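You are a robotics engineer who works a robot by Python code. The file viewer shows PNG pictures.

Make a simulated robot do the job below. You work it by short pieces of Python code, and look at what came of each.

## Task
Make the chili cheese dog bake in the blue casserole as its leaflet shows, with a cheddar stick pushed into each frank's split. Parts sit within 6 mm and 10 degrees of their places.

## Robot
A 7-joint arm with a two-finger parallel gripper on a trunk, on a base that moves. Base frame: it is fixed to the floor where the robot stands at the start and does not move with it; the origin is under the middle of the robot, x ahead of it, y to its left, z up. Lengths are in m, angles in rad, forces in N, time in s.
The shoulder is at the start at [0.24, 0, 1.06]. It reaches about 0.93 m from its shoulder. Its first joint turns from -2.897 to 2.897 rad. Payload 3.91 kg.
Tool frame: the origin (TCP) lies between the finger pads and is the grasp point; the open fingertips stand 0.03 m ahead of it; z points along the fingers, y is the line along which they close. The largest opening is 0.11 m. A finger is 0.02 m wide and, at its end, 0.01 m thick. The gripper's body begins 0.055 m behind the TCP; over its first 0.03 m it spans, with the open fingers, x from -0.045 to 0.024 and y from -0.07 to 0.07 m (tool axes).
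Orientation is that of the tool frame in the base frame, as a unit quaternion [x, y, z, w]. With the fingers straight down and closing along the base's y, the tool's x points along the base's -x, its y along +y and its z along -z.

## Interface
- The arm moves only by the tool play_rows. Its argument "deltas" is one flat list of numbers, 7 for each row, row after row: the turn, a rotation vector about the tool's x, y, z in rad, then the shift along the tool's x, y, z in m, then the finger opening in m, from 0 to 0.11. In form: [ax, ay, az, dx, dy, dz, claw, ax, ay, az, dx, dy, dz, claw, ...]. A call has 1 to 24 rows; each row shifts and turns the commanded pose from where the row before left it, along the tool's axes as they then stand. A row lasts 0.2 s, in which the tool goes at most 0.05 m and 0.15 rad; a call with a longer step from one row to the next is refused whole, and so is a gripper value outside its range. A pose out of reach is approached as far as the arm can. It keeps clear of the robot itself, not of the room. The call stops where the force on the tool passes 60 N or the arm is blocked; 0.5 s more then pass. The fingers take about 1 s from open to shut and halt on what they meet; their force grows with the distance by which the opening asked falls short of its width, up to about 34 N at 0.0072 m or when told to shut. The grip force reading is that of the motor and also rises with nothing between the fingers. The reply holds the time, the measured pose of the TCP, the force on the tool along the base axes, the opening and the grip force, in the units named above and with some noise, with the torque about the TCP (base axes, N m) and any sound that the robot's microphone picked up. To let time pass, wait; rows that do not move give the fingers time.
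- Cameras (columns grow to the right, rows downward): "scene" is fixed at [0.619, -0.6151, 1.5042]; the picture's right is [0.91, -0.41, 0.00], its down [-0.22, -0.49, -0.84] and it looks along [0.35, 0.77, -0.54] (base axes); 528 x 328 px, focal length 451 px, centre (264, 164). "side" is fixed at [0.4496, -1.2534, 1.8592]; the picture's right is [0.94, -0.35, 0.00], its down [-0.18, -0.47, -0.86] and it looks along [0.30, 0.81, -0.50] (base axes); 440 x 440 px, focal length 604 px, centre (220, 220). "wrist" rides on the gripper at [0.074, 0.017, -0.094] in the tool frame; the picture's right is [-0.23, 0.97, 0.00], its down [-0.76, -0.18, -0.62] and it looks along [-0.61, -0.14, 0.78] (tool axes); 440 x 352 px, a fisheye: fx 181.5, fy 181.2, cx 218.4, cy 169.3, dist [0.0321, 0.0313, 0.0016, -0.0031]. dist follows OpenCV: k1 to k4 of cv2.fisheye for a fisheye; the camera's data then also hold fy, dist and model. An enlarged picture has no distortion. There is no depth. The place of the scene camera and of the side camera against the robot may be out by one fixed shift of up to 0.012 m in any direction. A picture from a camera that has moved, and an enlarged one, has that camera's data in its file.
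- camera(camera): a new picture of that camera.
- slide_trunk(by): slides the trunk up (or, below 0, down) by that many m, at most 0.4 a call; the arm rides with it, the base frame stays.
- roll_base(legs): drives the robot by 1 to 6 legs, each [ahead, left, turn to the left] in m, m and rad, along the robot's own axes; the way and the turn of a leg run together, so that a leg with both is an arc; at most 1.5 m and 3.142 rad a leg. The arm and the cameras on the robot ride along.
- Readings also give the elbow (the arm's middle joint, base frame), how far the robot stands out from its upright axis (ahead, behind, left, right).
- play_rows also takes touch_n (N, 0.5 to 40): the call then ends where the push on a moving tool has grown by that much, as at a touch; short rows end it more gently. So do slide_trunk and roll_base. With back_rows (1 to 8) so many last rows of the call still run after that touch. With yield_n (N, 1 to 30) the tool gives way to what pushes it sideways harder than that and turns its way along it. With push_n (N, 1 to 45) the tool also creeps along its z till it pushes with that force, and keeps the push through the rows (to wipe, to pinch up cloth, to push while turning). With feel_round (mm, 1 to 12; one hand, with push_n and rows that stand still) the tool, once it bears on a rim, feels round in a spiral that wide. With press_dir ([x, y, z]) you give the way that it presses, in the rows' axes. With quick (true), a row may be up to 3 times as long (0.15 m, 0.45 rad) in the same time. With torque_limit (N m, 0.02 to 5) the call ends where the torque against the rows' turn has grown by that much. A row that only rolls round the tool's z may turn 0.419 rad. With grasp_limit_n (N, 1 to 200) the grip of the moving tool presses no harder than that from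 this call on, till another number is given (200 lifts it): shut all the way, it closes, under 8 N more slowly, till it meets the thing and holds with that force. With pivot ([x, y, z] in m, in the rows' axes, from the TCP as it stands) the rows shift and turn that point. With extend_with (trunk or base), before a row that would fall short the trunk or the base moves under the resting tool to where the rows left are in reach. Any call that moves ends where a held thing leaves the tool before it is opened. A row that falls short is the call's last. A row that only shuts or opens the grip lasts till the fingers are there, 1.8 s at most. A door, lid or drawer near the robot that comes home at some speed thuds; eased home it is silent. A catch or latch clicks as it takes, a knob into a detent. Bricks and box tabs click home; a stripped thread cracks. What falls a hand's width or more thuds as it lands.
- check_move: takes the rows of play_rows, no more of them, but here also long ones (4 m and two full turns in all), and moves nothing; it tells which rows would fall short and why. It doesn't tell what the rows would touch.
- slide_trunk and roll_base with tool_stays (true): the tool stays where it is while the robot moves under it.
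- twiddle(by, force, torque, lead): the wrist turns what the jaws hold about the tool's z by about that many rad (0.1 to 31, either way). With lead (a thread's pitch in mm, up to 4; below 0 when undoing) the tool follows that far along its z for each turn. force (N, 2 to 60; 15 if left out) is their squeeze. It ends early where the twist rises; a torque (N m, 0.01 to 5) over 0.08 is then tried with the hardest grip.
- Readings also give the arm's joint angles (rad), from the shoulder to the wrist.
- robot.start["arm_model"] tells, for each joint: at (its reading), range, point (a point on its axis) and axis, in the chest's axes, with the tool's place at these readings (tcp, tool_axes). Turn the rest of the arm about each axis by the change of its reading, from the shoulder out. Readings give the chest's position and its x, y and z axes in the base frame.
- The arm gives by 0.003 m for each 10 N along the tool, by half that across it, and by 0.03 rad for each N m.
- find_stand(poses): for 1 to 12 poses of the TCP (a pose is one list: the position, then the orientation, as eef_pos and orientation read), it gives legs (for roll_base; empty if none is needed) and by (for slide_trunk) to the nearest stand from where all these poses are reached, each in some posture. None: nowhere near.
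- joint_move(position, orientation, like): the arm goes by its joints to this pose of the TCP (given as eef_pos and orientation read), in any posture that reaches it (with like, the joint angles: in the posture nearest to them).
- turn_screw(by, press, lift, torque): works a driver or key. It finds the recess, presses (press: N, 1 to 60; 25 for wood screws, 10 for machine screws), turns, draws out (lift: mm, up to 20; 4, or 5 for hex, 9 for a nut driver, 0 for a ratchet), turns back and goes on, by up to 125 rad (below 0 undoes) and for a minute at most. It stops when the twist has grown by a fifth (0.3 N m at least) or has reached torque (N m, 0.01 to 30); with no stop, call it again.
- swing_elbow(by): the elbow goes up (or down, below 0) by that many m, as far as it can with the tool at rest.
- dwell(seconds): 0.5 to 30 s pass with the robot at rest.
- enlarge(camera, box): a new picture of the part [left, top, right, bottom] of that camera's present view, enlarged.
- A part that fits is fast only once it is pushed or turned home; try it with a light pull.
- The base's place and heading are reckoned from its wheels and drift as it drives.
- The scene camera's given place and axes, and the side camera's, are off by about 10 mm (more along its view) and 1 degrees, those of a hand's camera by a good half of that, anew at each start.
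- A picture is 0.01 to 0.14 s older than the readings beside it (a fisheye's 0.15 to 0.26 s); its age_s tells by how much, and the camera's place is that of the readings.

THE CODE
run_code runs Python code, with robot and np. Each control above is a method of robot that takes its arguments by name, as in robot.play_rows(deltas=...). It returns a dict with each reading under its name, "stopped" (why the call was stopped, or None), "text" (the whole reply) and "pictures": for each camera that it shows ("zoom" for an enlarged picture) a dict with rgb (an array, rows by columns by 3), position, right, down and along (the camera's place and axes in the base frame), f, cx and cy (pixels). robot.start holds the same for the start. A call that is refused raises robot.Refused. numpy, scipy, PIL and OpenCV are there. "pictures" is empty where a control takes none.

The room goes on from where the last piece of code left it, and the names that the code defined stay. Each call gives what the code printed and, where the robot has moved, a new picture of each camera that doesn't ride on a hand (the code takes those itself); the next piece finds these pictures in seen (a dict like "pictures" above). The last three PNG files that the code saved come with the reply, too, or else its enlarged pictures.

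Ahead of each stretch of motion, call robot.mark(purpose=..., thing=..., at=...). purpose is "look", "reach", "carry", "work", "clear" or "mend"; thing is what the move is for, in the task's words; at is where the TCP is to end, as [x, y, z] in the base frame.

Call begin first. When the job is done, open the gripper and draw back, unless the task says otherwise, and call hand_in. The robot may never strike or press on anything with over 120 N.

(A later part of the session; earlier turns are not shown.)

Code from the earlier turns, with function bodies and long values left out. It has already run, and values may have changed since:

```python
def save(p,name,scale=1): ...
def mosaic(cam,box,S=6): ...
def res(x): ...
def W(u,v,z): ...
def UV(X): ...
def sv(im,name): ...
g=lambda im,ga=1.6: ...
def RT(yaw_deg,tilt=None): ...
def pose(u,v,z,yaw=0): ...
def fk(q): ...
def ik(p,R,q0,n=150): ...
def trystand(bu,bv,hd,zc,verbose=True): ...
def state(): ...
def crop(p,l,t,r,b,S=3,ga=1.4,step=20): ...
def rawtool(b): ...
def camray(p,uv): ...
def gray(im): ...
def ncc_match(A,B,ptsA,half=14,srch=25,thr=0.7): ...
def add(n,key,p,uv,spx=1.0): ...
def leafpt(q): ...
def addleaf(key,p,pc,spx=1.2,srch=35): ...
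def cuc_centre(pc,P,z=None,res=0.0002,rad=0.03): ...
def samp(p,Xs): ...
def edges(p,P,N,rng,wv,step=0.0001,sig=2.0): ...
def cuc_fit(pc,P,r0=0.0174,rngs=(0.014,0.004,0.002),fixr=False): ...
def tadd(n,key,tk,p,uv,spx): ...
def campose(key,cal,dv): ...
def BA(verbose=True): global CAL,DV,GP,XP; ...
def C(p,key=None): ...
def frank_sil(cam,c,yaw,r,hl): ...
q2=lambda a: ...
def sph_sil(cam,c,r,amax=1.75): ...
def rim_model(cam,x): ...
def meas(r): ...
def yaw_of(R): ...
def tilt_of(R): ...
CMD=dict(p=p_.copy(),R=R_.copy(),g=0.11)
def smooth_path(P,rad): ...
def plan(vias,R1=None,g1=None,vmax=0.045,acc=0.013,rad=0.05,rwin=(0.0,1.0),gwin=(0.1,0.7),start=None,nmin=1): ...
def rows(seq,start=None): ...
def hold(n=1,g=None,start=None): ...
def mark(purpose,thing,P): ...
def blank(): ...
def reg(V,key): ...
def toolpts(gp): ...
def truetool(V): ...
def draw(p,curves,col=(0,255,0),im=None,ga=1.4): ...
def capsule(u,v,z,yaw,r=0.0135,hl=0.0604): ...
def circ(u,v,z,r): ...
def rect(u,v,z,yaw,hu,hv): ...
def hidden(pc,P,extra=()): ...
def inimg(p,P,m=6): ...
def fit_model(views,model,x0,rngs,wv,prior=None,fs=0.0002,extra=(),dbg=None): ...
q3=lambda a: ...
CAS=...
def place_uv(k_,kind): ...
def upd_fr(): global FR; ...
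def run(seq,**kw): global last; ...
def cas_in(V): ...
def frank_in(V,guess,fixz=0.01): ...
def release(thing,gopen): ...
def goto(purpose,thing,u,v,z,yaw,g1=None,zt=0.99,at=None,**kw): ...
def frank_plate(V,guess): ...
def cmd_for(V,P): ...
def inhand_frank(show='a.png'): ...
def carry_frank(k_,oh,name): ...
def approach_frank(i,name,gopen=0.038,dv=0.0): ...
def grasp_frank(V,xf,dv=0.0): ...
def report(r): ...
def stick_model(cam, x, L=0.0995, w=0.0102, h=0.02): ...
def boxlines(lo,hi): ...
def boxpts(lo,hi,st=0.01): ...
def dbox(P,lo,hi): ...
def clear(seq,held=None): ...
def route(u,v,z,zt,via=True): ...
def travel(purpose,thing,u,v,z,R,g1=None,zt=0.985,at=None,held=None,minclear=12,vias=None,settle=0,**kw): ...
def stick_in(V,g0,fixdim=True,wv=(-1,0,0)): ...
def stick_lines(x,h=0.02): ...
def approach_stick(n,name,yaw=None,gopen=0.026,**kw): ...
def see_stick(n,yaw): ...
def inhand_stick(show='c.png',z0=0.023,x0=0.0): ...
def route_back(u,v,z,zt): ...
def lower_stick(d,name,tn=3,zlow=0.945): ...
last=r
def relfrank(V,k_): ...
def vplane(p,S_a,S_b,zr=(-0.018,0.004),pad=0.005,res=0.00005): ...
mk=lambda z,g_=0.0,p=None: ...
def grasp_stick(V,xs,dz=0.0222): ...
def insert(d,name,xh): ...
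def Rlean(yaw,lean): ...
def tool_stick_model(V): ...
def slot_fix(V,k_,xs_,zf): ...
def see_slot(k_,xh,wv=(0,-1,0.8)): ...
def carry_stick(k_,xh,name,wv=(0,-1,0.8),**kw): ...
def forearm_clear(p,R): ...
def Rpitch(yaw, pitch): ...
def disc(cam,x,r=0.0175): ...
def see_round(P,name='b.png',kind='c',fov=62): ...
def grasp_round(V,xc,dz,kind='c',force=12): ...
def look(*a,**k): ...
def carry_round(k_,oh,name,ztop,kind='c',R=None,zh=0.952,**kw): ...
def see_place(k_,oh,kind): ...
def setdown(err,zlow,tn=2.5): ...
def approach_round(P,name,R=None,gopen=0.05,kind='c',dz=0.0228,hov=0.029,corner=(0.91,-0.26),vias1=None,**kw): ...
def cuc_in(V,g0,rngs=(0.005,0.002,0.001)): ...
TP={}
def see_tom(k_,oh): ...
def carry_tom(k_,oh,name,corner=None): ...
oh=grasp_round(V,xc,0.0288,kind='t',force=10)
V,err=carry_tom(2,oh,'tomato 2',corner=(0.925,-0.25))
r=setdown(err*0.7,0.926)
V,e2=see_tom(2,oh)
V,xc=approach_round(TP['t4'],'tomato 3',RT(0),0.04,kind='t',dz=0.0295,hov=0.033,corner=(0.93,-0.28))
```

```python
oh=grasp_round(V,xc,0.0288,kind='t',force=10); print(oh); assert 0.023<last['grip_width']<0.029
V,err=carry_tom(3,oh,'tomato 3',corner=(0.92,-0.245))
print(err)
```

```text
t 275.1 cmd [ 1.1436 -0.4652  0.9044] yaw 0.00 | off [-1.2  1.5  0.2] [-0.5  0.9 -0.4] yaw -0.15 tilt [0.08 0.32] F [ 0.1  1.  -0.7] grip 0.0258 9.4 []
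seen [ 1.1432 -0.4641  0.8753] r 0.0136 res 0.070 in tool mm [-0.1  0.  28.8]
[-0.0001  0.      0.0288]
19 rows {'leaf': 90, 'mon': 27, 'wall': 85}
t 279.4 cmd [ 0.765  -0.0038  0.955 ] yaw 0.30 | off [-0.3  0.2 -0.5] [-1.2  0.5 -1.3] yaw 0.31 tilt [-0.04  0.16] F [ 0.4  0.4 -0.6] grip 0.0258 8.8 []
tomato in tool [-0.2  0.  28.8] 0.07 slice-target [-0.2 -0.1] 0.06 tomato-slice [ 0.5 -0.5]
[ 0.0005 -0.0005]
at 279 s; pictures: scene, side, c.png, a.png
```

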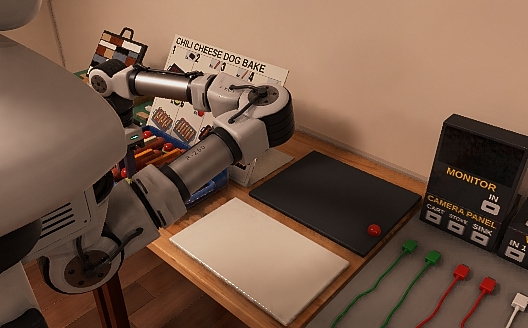

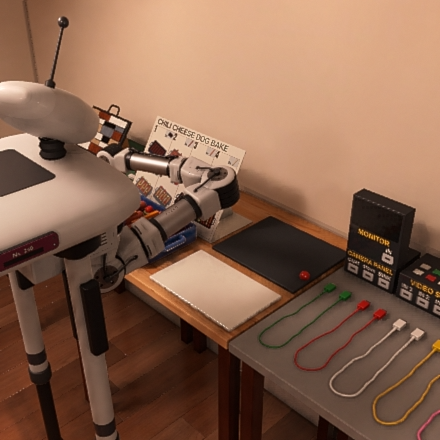

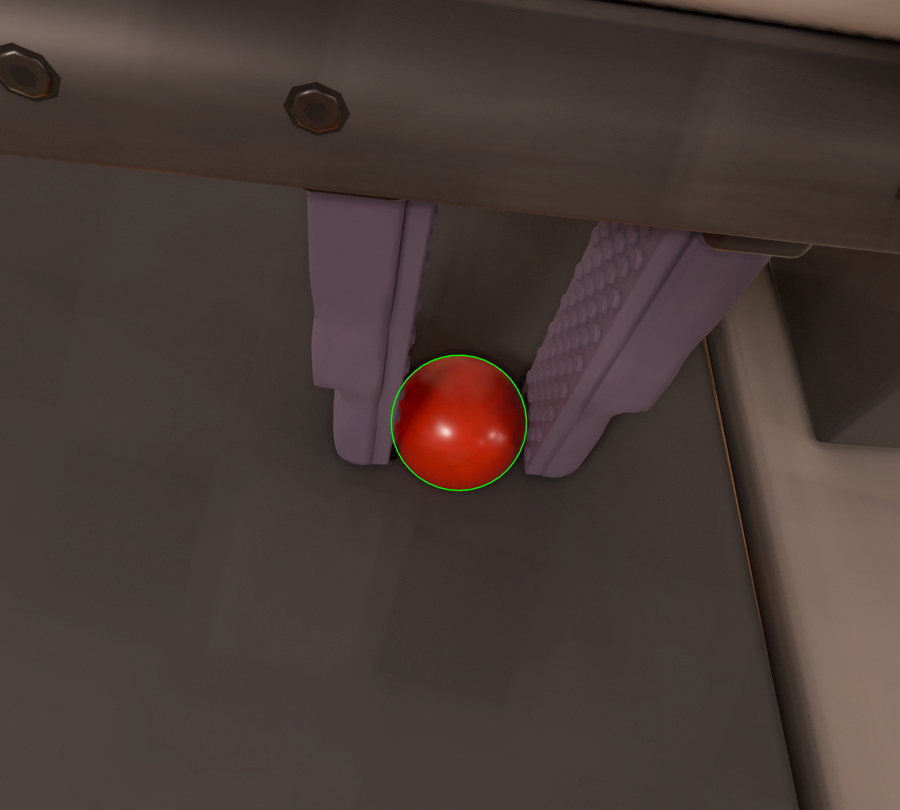

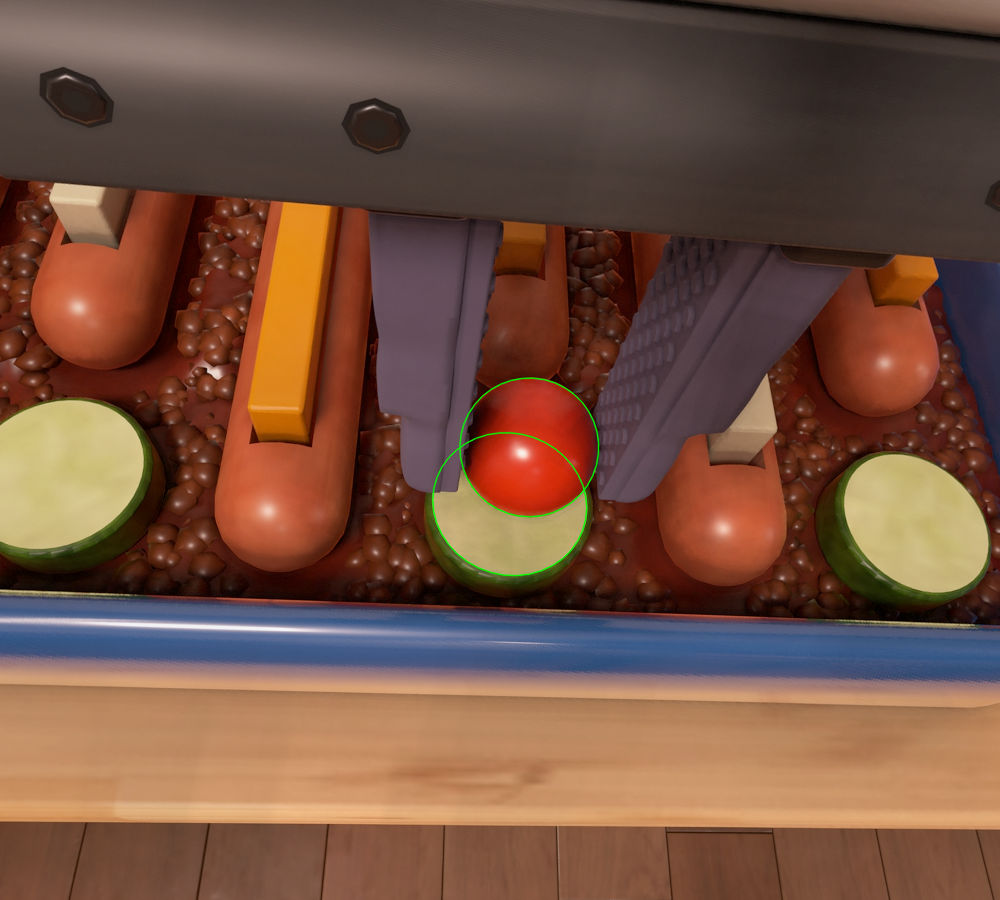

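```python
r=setdown(err*0.7,0.926); assert r['stopped'] and 0.930<UV(CMD['p'])[2]<0.937
V,e2=see_tom(3,oh); assert np.hypot(*e2)<0.003
release('tomato 3',0.034)
V,xc=approach_round(TP['t2'],'tomato 4',RT(0),0.04,kind='t',dz=0.0295,hov=0.033,corner=(0.90,-0.26))
print(xc, TP['t2'])
```

```text
t 281.3 cmd [ 0.7647 -0.0035  0.934 ] yaw 0.30 | off [-1.9  0.5  0.2] [-0.8  0.7 -0.2] yaw 0.27 tilt [0.1  0.16] F [-0.4  0.3  1.3] grip 0.0258 8.9 ['stopped in row 7: the force on the tool changed by as much as was asked; the commanded pos']
tomato in tool [-0.2  0.  28.8] 0.06 slice-target [-0.1 -0.8] 0.03 tomato-slice [0.5 0.7]
t 281.9 cmd [ 0.7647 -0.0035  0.934 ] yaw 0.30 | off [-1.9  0.5  0.1] [-0.8  0.7 -0.3] yaw 0.28 tilt [0.1  0.16] F [-0.6 -0.1  0.5] grip 0.0338 0.0 ['mean force: [0.38, 0.13, 0.19]']
18 rows {'leaf': 112, 'mon': 70, 'wall': 196}
t 285.8 cmd [ 1.0331 -0.5074  0.938 ] yaw 0.00 | off [-1.4 -0.5 -2.4] [-0.9 -1.2 -1.3] yaw -0.17 tilt [-0.08  0.07] F [ 0.3 -0.1 -0.6] grip 0.0399 0.0 []
seen [ 1.0323 -0.5067  0.8747] r 0.0136 res 0.103 in tool mm [-0.3  1.8 62. ]
[ 1.0323 -0.5067  0.8747] [ 1.0325 -0.5062  0.8755]
at 286 s; pictures: scene, side, a.png, b.png
```

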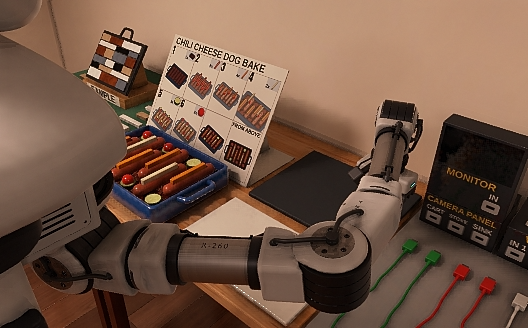

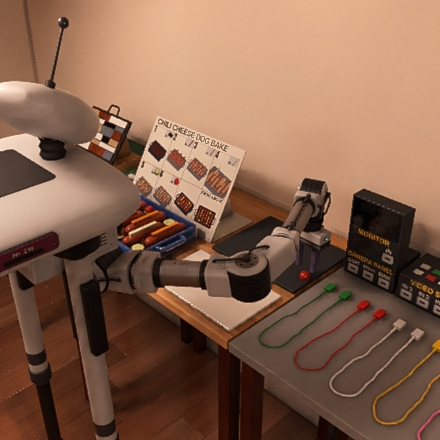

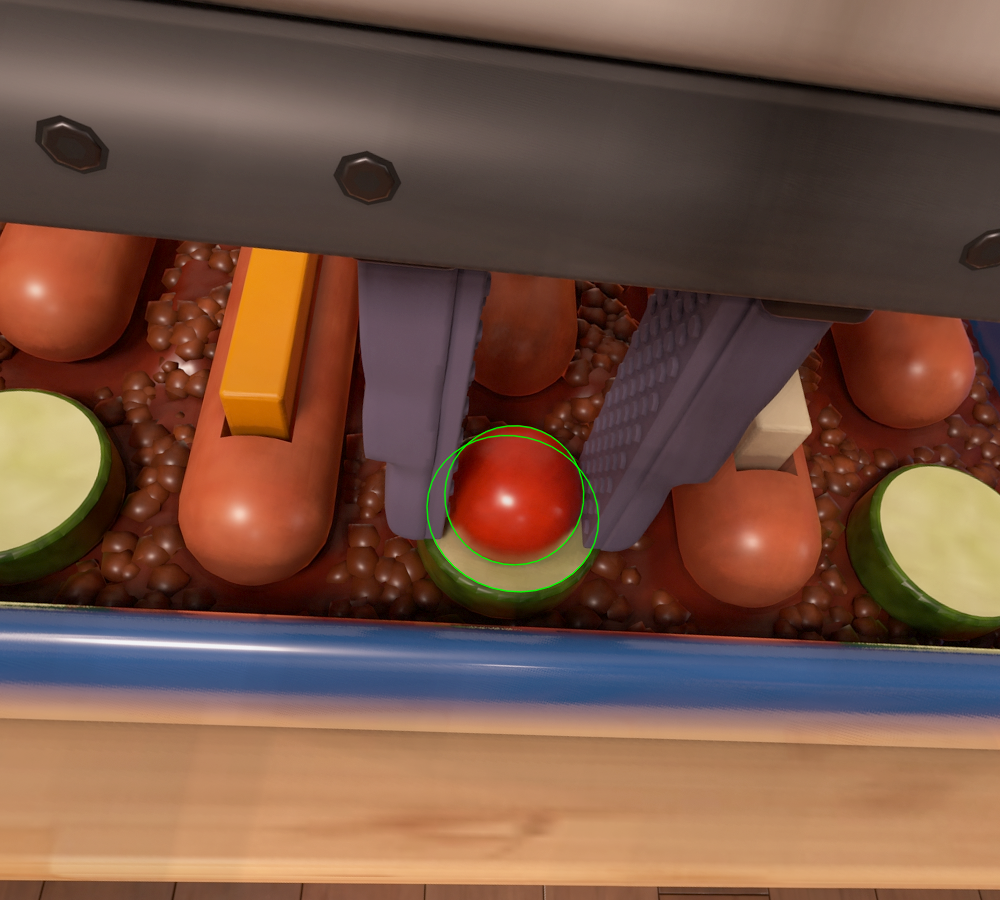

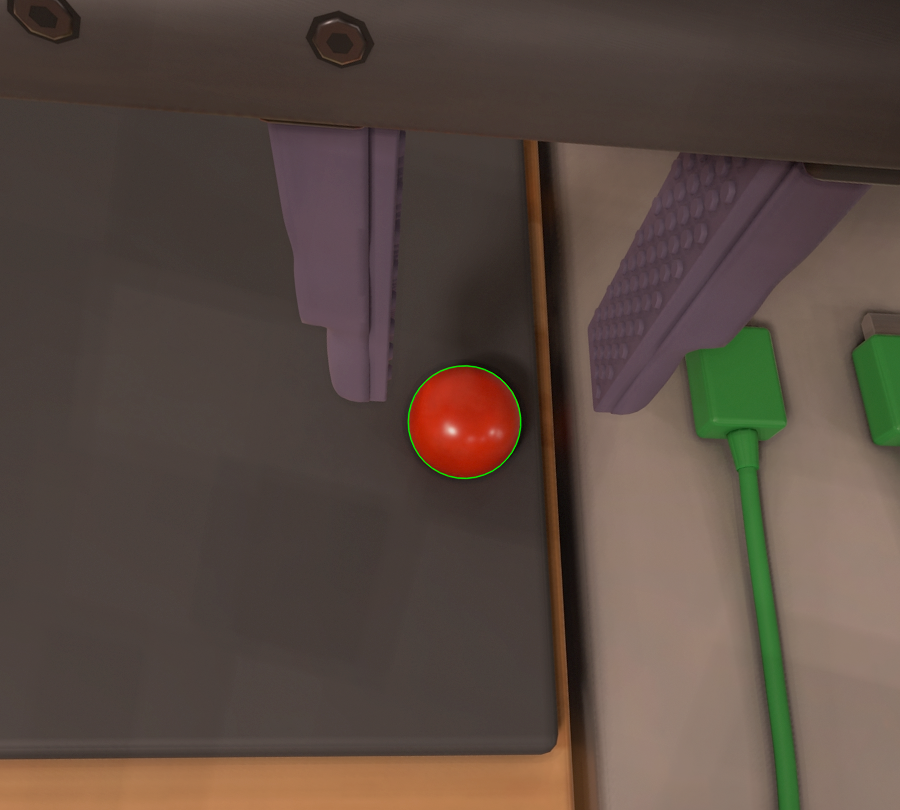

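```python
pc=C(V)
def bp(pc,x,y,z):
    d=np.array(pc['along'])+np.array(pc['right'])*(x-pc['cx'])/pc['f']+np.array(pc['down'])*(y-pc['cy'])/pc['f']
    p=np.array(pc['position']); t=(z-p[2])/d[2]; return UV(p+t*d)
print(pc['rgb'].shape)
for z in (0.86,0.87,0.88):
    print(z,[np.round(bp(pc,x,y,z),4) for x,y in ((540,430),(553,430),(572,430),(735,385))])
S=seen['scene']
for z in (0.85,0.86,0.87,0.88):
    print(z,np.round(bp(S,410,246,z),4))
```

```text
(810, 900, 3)
0.86 [array([ 1.0371, -0.5285,  0.86  ]), array([ 1.0373, -0.532 ,  0.86  ]), array([ 1.0376, -0.5371,  0.86  ]), array([ 1.0533, -0.5845,  0.86  ])]
0.87 [array([ 1.033 , -0.5263,  0.87  ]), array([ 1.0332, -0.5296,  0.87  ]), array([ 1.0334, -0.5344,  0.87  ]), array([ 1.0483, -0.5792,  0.87  ])]
0.88 [array([ 1.0289, -0.524 ,  0.88  ]), array([ 1.0291, -0.5271,  0.88  ]), array([ 1.0293, -0.5317,  0.88  ]), array([ 1.0433, -0.5738,  0.88  ])]
0.85 [ 1.0501 -0.5661  0.85  ]
0.86 [ 1.039  -0.5698  0.86  ]
0.87 [ 1.0278 -0.5735  0.87  ]
0.88 [ 1.0167 -0.5773  0.88  ]
at 286 s; pictures: none, as the robot has not moved
```

```python
oh=grasp_round(V,xc,0.0288,kind='t',force=10); print(oh); assert 0.023<last['grip_width']<0.029
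V,err=carry_tom(5,oh,'tomato 4',corner=None)
print(err)
```

```text
t 288.9 cmd [ 1.0333 -0.5055  0.9048] yaw 0.00 | off [-0.8  0.6 -1.4] [-1.6  0.8 -1.4] yaw -0.15 tilt [0.09 0.22] F [ 0.1  0.4 -0.9] grip 0.0258 8.3 []
seen [ 1.032  -0.5046  0.8747] r 0.0137 res 0.055 in tool mm [-0.2  0.  28.8]
[-0.0002  0.      0.0288]
17 rows {'leaf': 140, 'mon': 68, 'wall': 195}
t 292.8 cmd [ 0.7654 -0.1008  0.955 ] yaw 0.30 | off [-1.8 -0.2 -0.8] [-0.9  0.5 -0.6] yaw 0.32 tilt [-0.22  0.33] F [ 0.2  0.6 -1.2] grip 0.0258 8.7 []
tomato in tool [-0.3 -0.  28.8] 0.06 slice-target [-0.7  0.8] 0.07 tomato-slice [ 1.  -1.3]
[ 0.001  -0.0013]
at 293 s; pictures: scene, side, c.png, a.png
```

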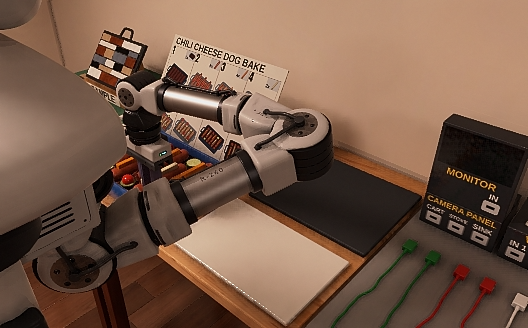

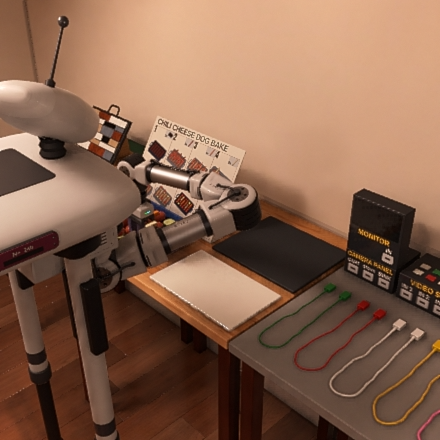

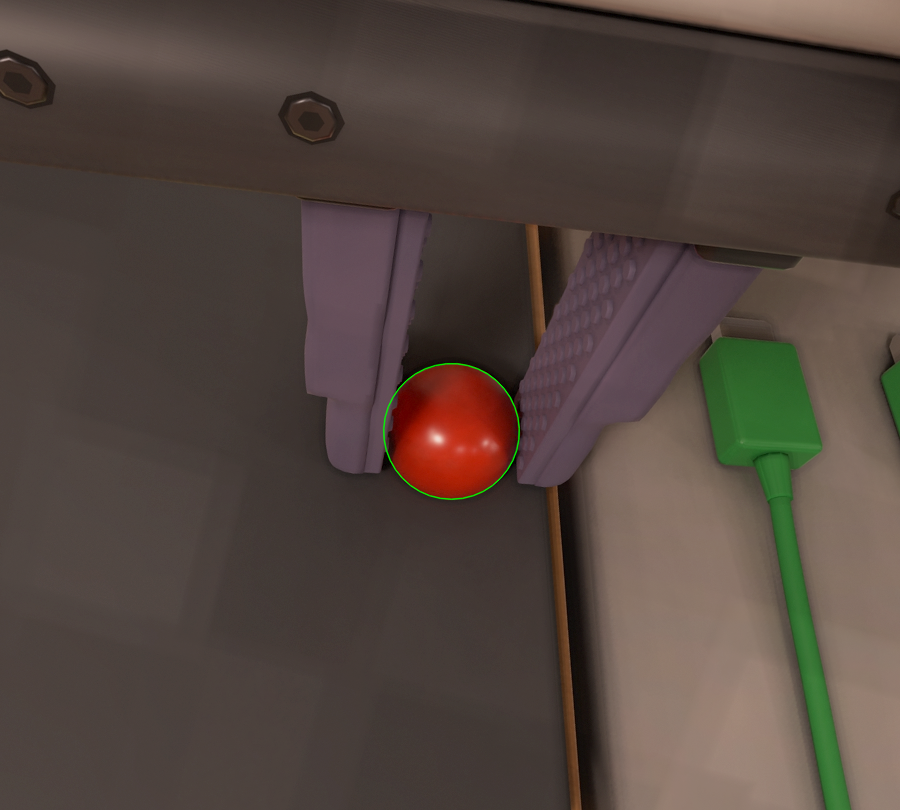

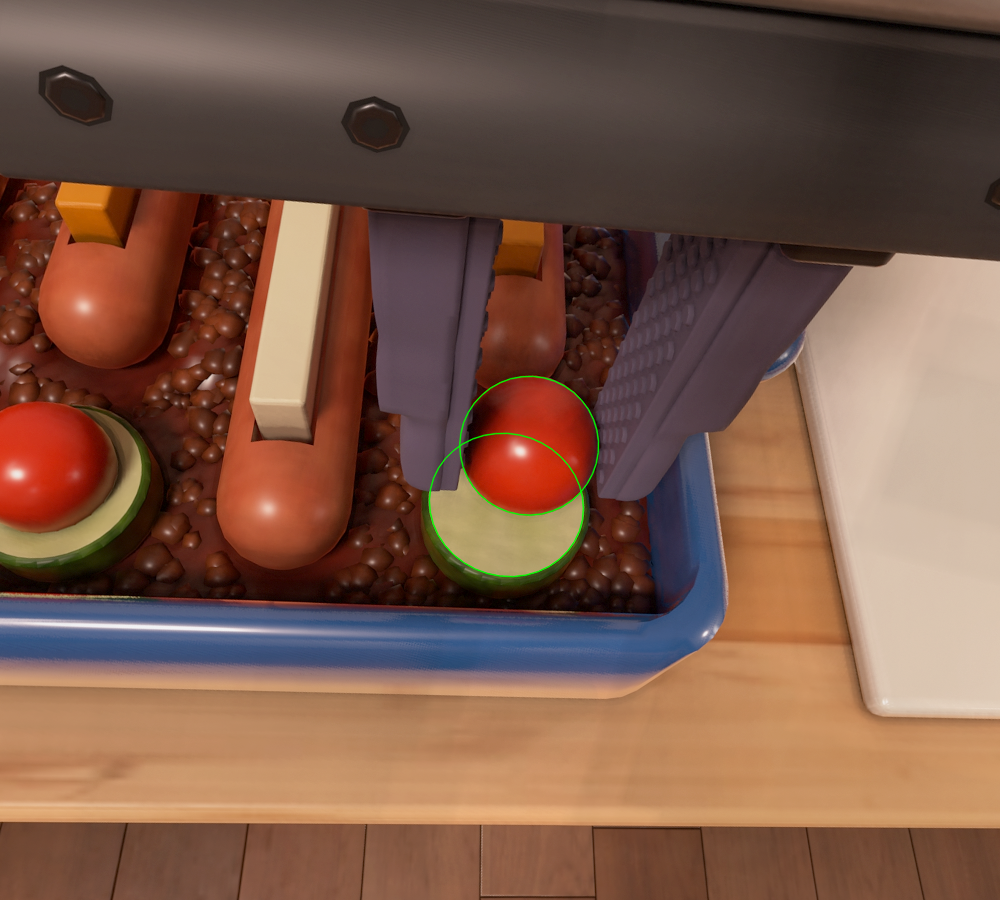

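```python
r=setdown(err*0.7,0.926); assert r['stopped'] and 0.930<UV(CMD['p'])[2]<0.937
V,e2=see_tom(5,oh); assert np.hypot(*e2)<0.003
release('tomato 4',0.034)
```

```text
t 294.7 cmd [ 0.7646 -0.0998  0.9334] yaw 0.30 | off [-1.3  0.2 -0.7] [-0.7 -0.4  0.7] yaw 0.31 tilt [-0.16  0.31] F [-0.5 -0.6  0.8] grip 0.0258 8.7 ['stopped in row 7: the force on the tool changed by as much as was asked; the commanded pos']
tomato in tool [-0.3  0.  28.8] 0.09 slice-target [-0.5  0.3] 0.01 tomato-slice [ 0.4 -0.8]
t 295.4 cmd [ 0.7646 -0.0998  0.9334] yaw 0.30 | off [-1.3  0.2 -0.7] [-0.7 -0.4  0.7] yaw 0.31 tilt [-0.16  0.31] F [-0.2  0.1 -0.3] grip 0.0338 0.1 ['mean force: [0.1, -0.49, 0.32]']
at 295 s; pictures: scene, side, a.png
```

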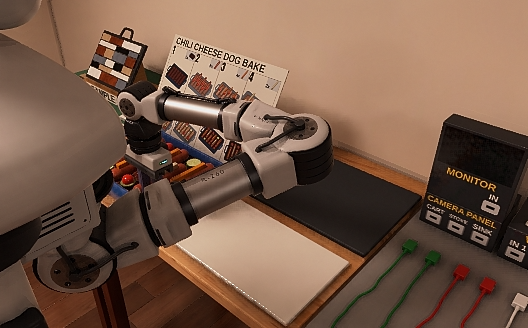

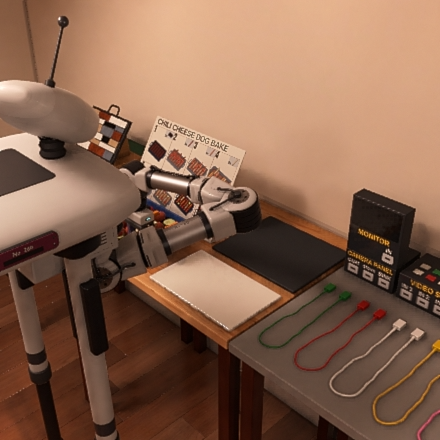

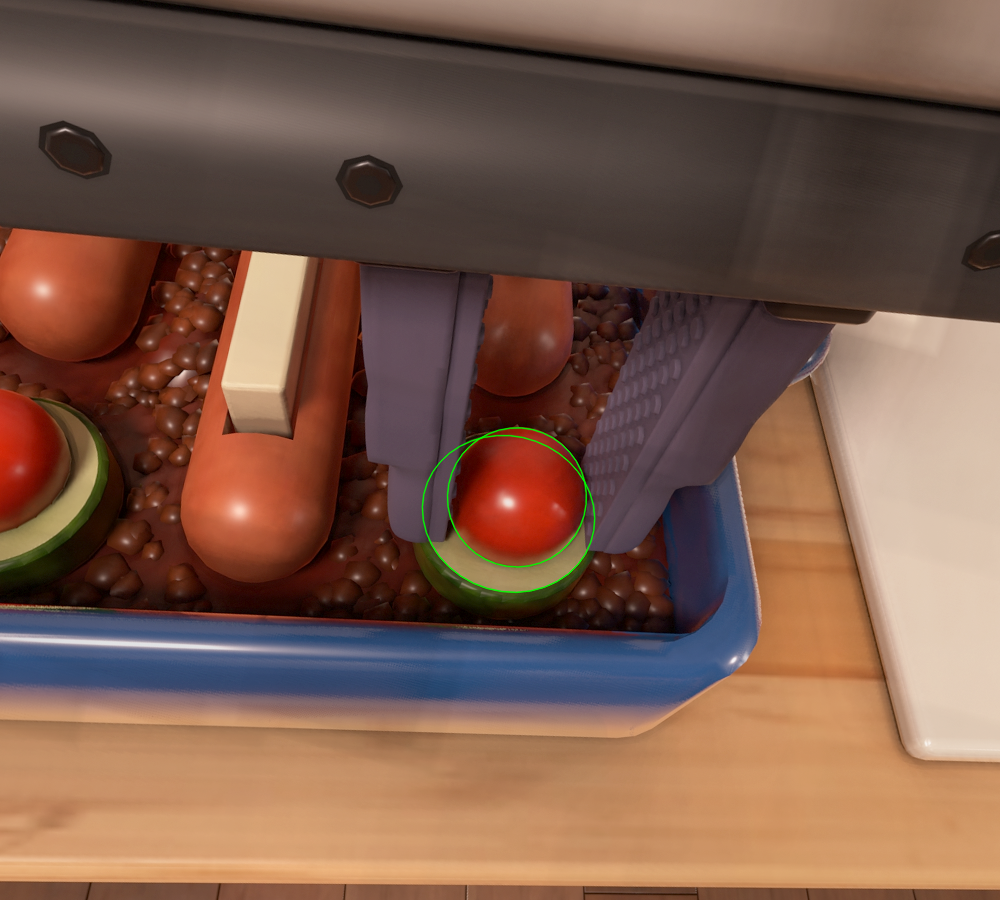

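```python
p0=UV(CMD['p'])
travel('clear','casserole',0.80,-0.09,1.18,CMD['R'],0.11,vias=[W(p0[0],p0[1],1.02),W(0.80,-0.09,1.18)],rad=[0.05],gwin=(0.25,0.8))
Vf=look(W(0.843,0.022,0.9),fov=62,N=1400,aspect=0.75,tile=36)
sv(g(Vf['rgb'],1.4),'a.png')
```

```text
9 rows {'leaf': 202, 'mon': 523, 'wall': 429}
t 297.6 cmd [ 0.8  -0.09  1.18] yaw 0.30 | off [-2.5  0.9 -0.8] [-3.7  0.4 -0.1] yaw 0.24 tilt [-0.23  0.05] F [0.2 1.  0. ] grip 0.1099 0.2 []
at 298 s; pictures: scene, side, a.png
```

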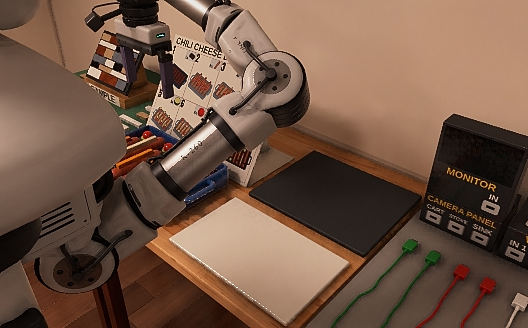

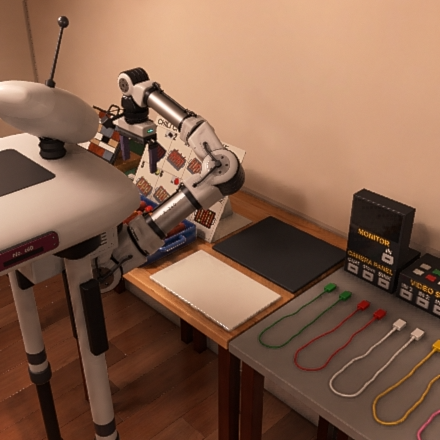

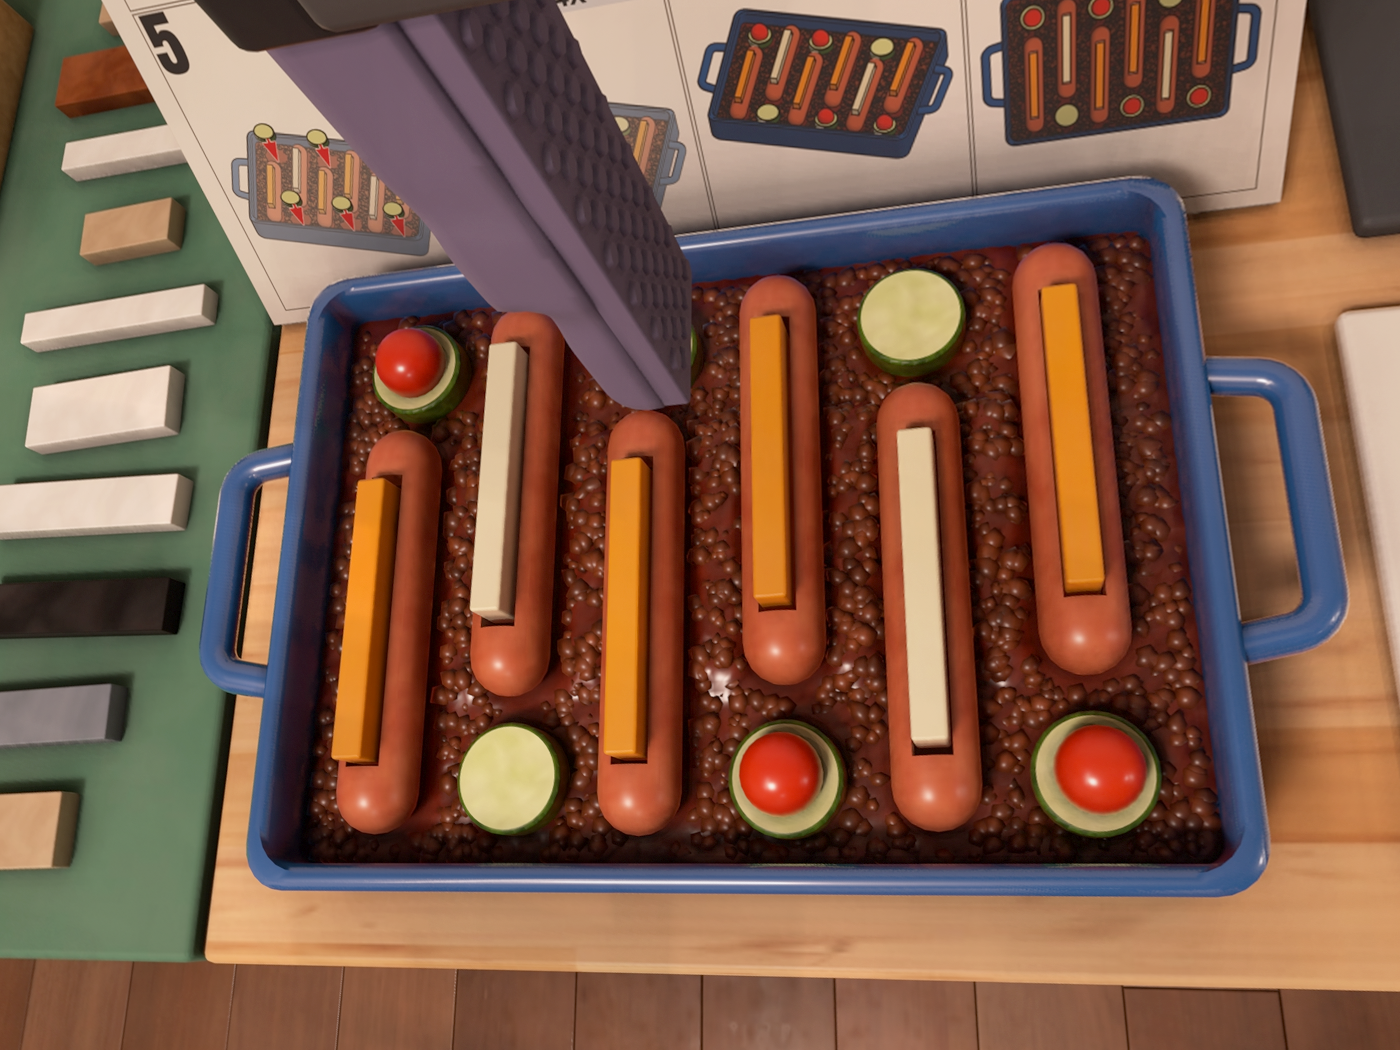

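```python
pc=C(Vf)
curves=[]; 
for k in range(6):
    t=place_uv(k,'c'); f_=place_uv(k,'f')
    curves.append(circ(t[0],t[1],0.9,0.0175))
    a=CAS[2]; du=np.array([np.cos(a),np.sin(a)]); dv=np.array([-np.sin(a),np.cos(a)])
    pts=[np.array(f_[:2])+du*x+dv*y for x,y in ((-.049,-.0055),(.049,-.0055),(.049,.0055),(-.049,.0055),(-.049,-.0055))]
    curves.append([W(p[0],p[1],0.925) for p in pts])
sv(draw(pc,curves),'a.png')
a=mosaic('scene',[105,120,240,230],S=6); save(a,'b.png')
a=mosaic('side',[110,190,200,260],S=6); save(a,'c.png')
```

```text
at 298 s; pictures: a.png, b.png, c.png
```

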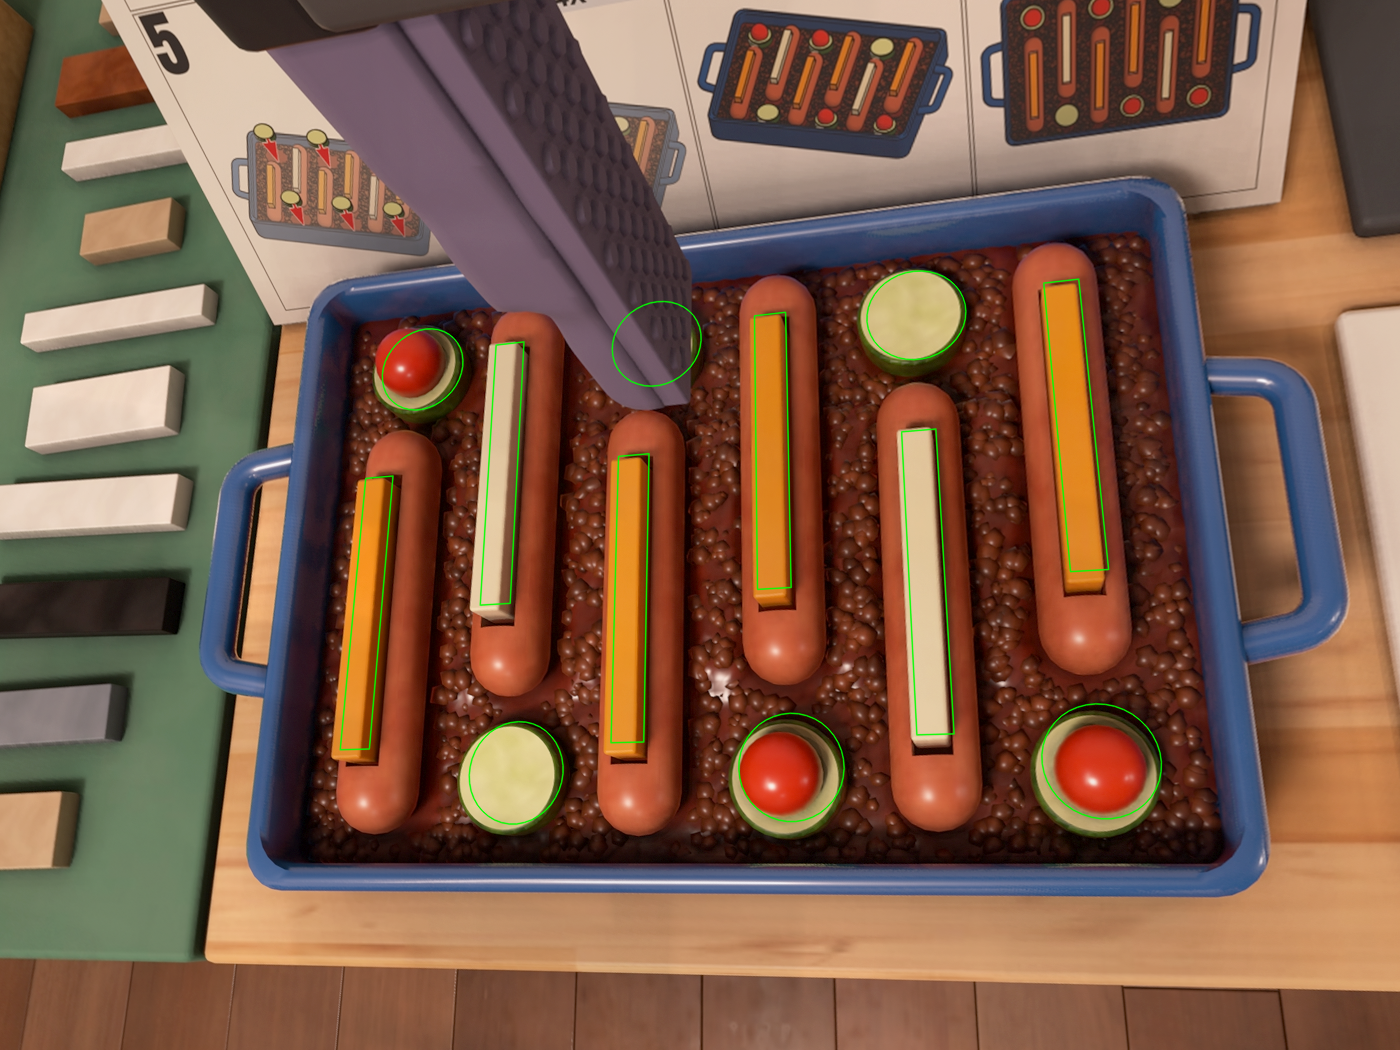

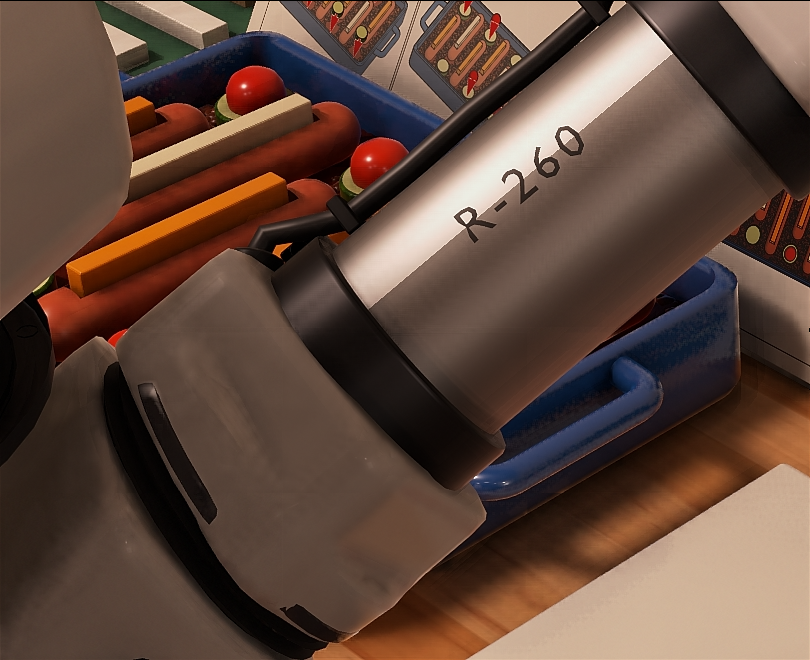

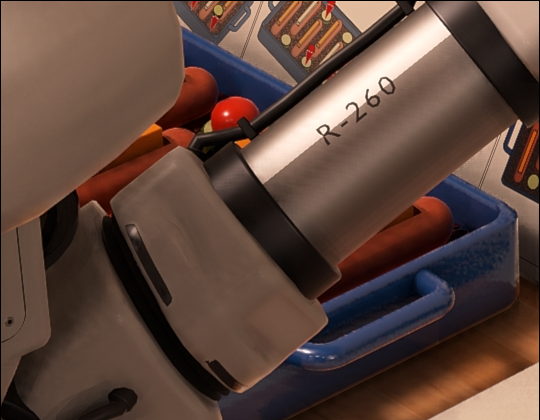

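Request:
hand_in()

```text
Handed in.
```

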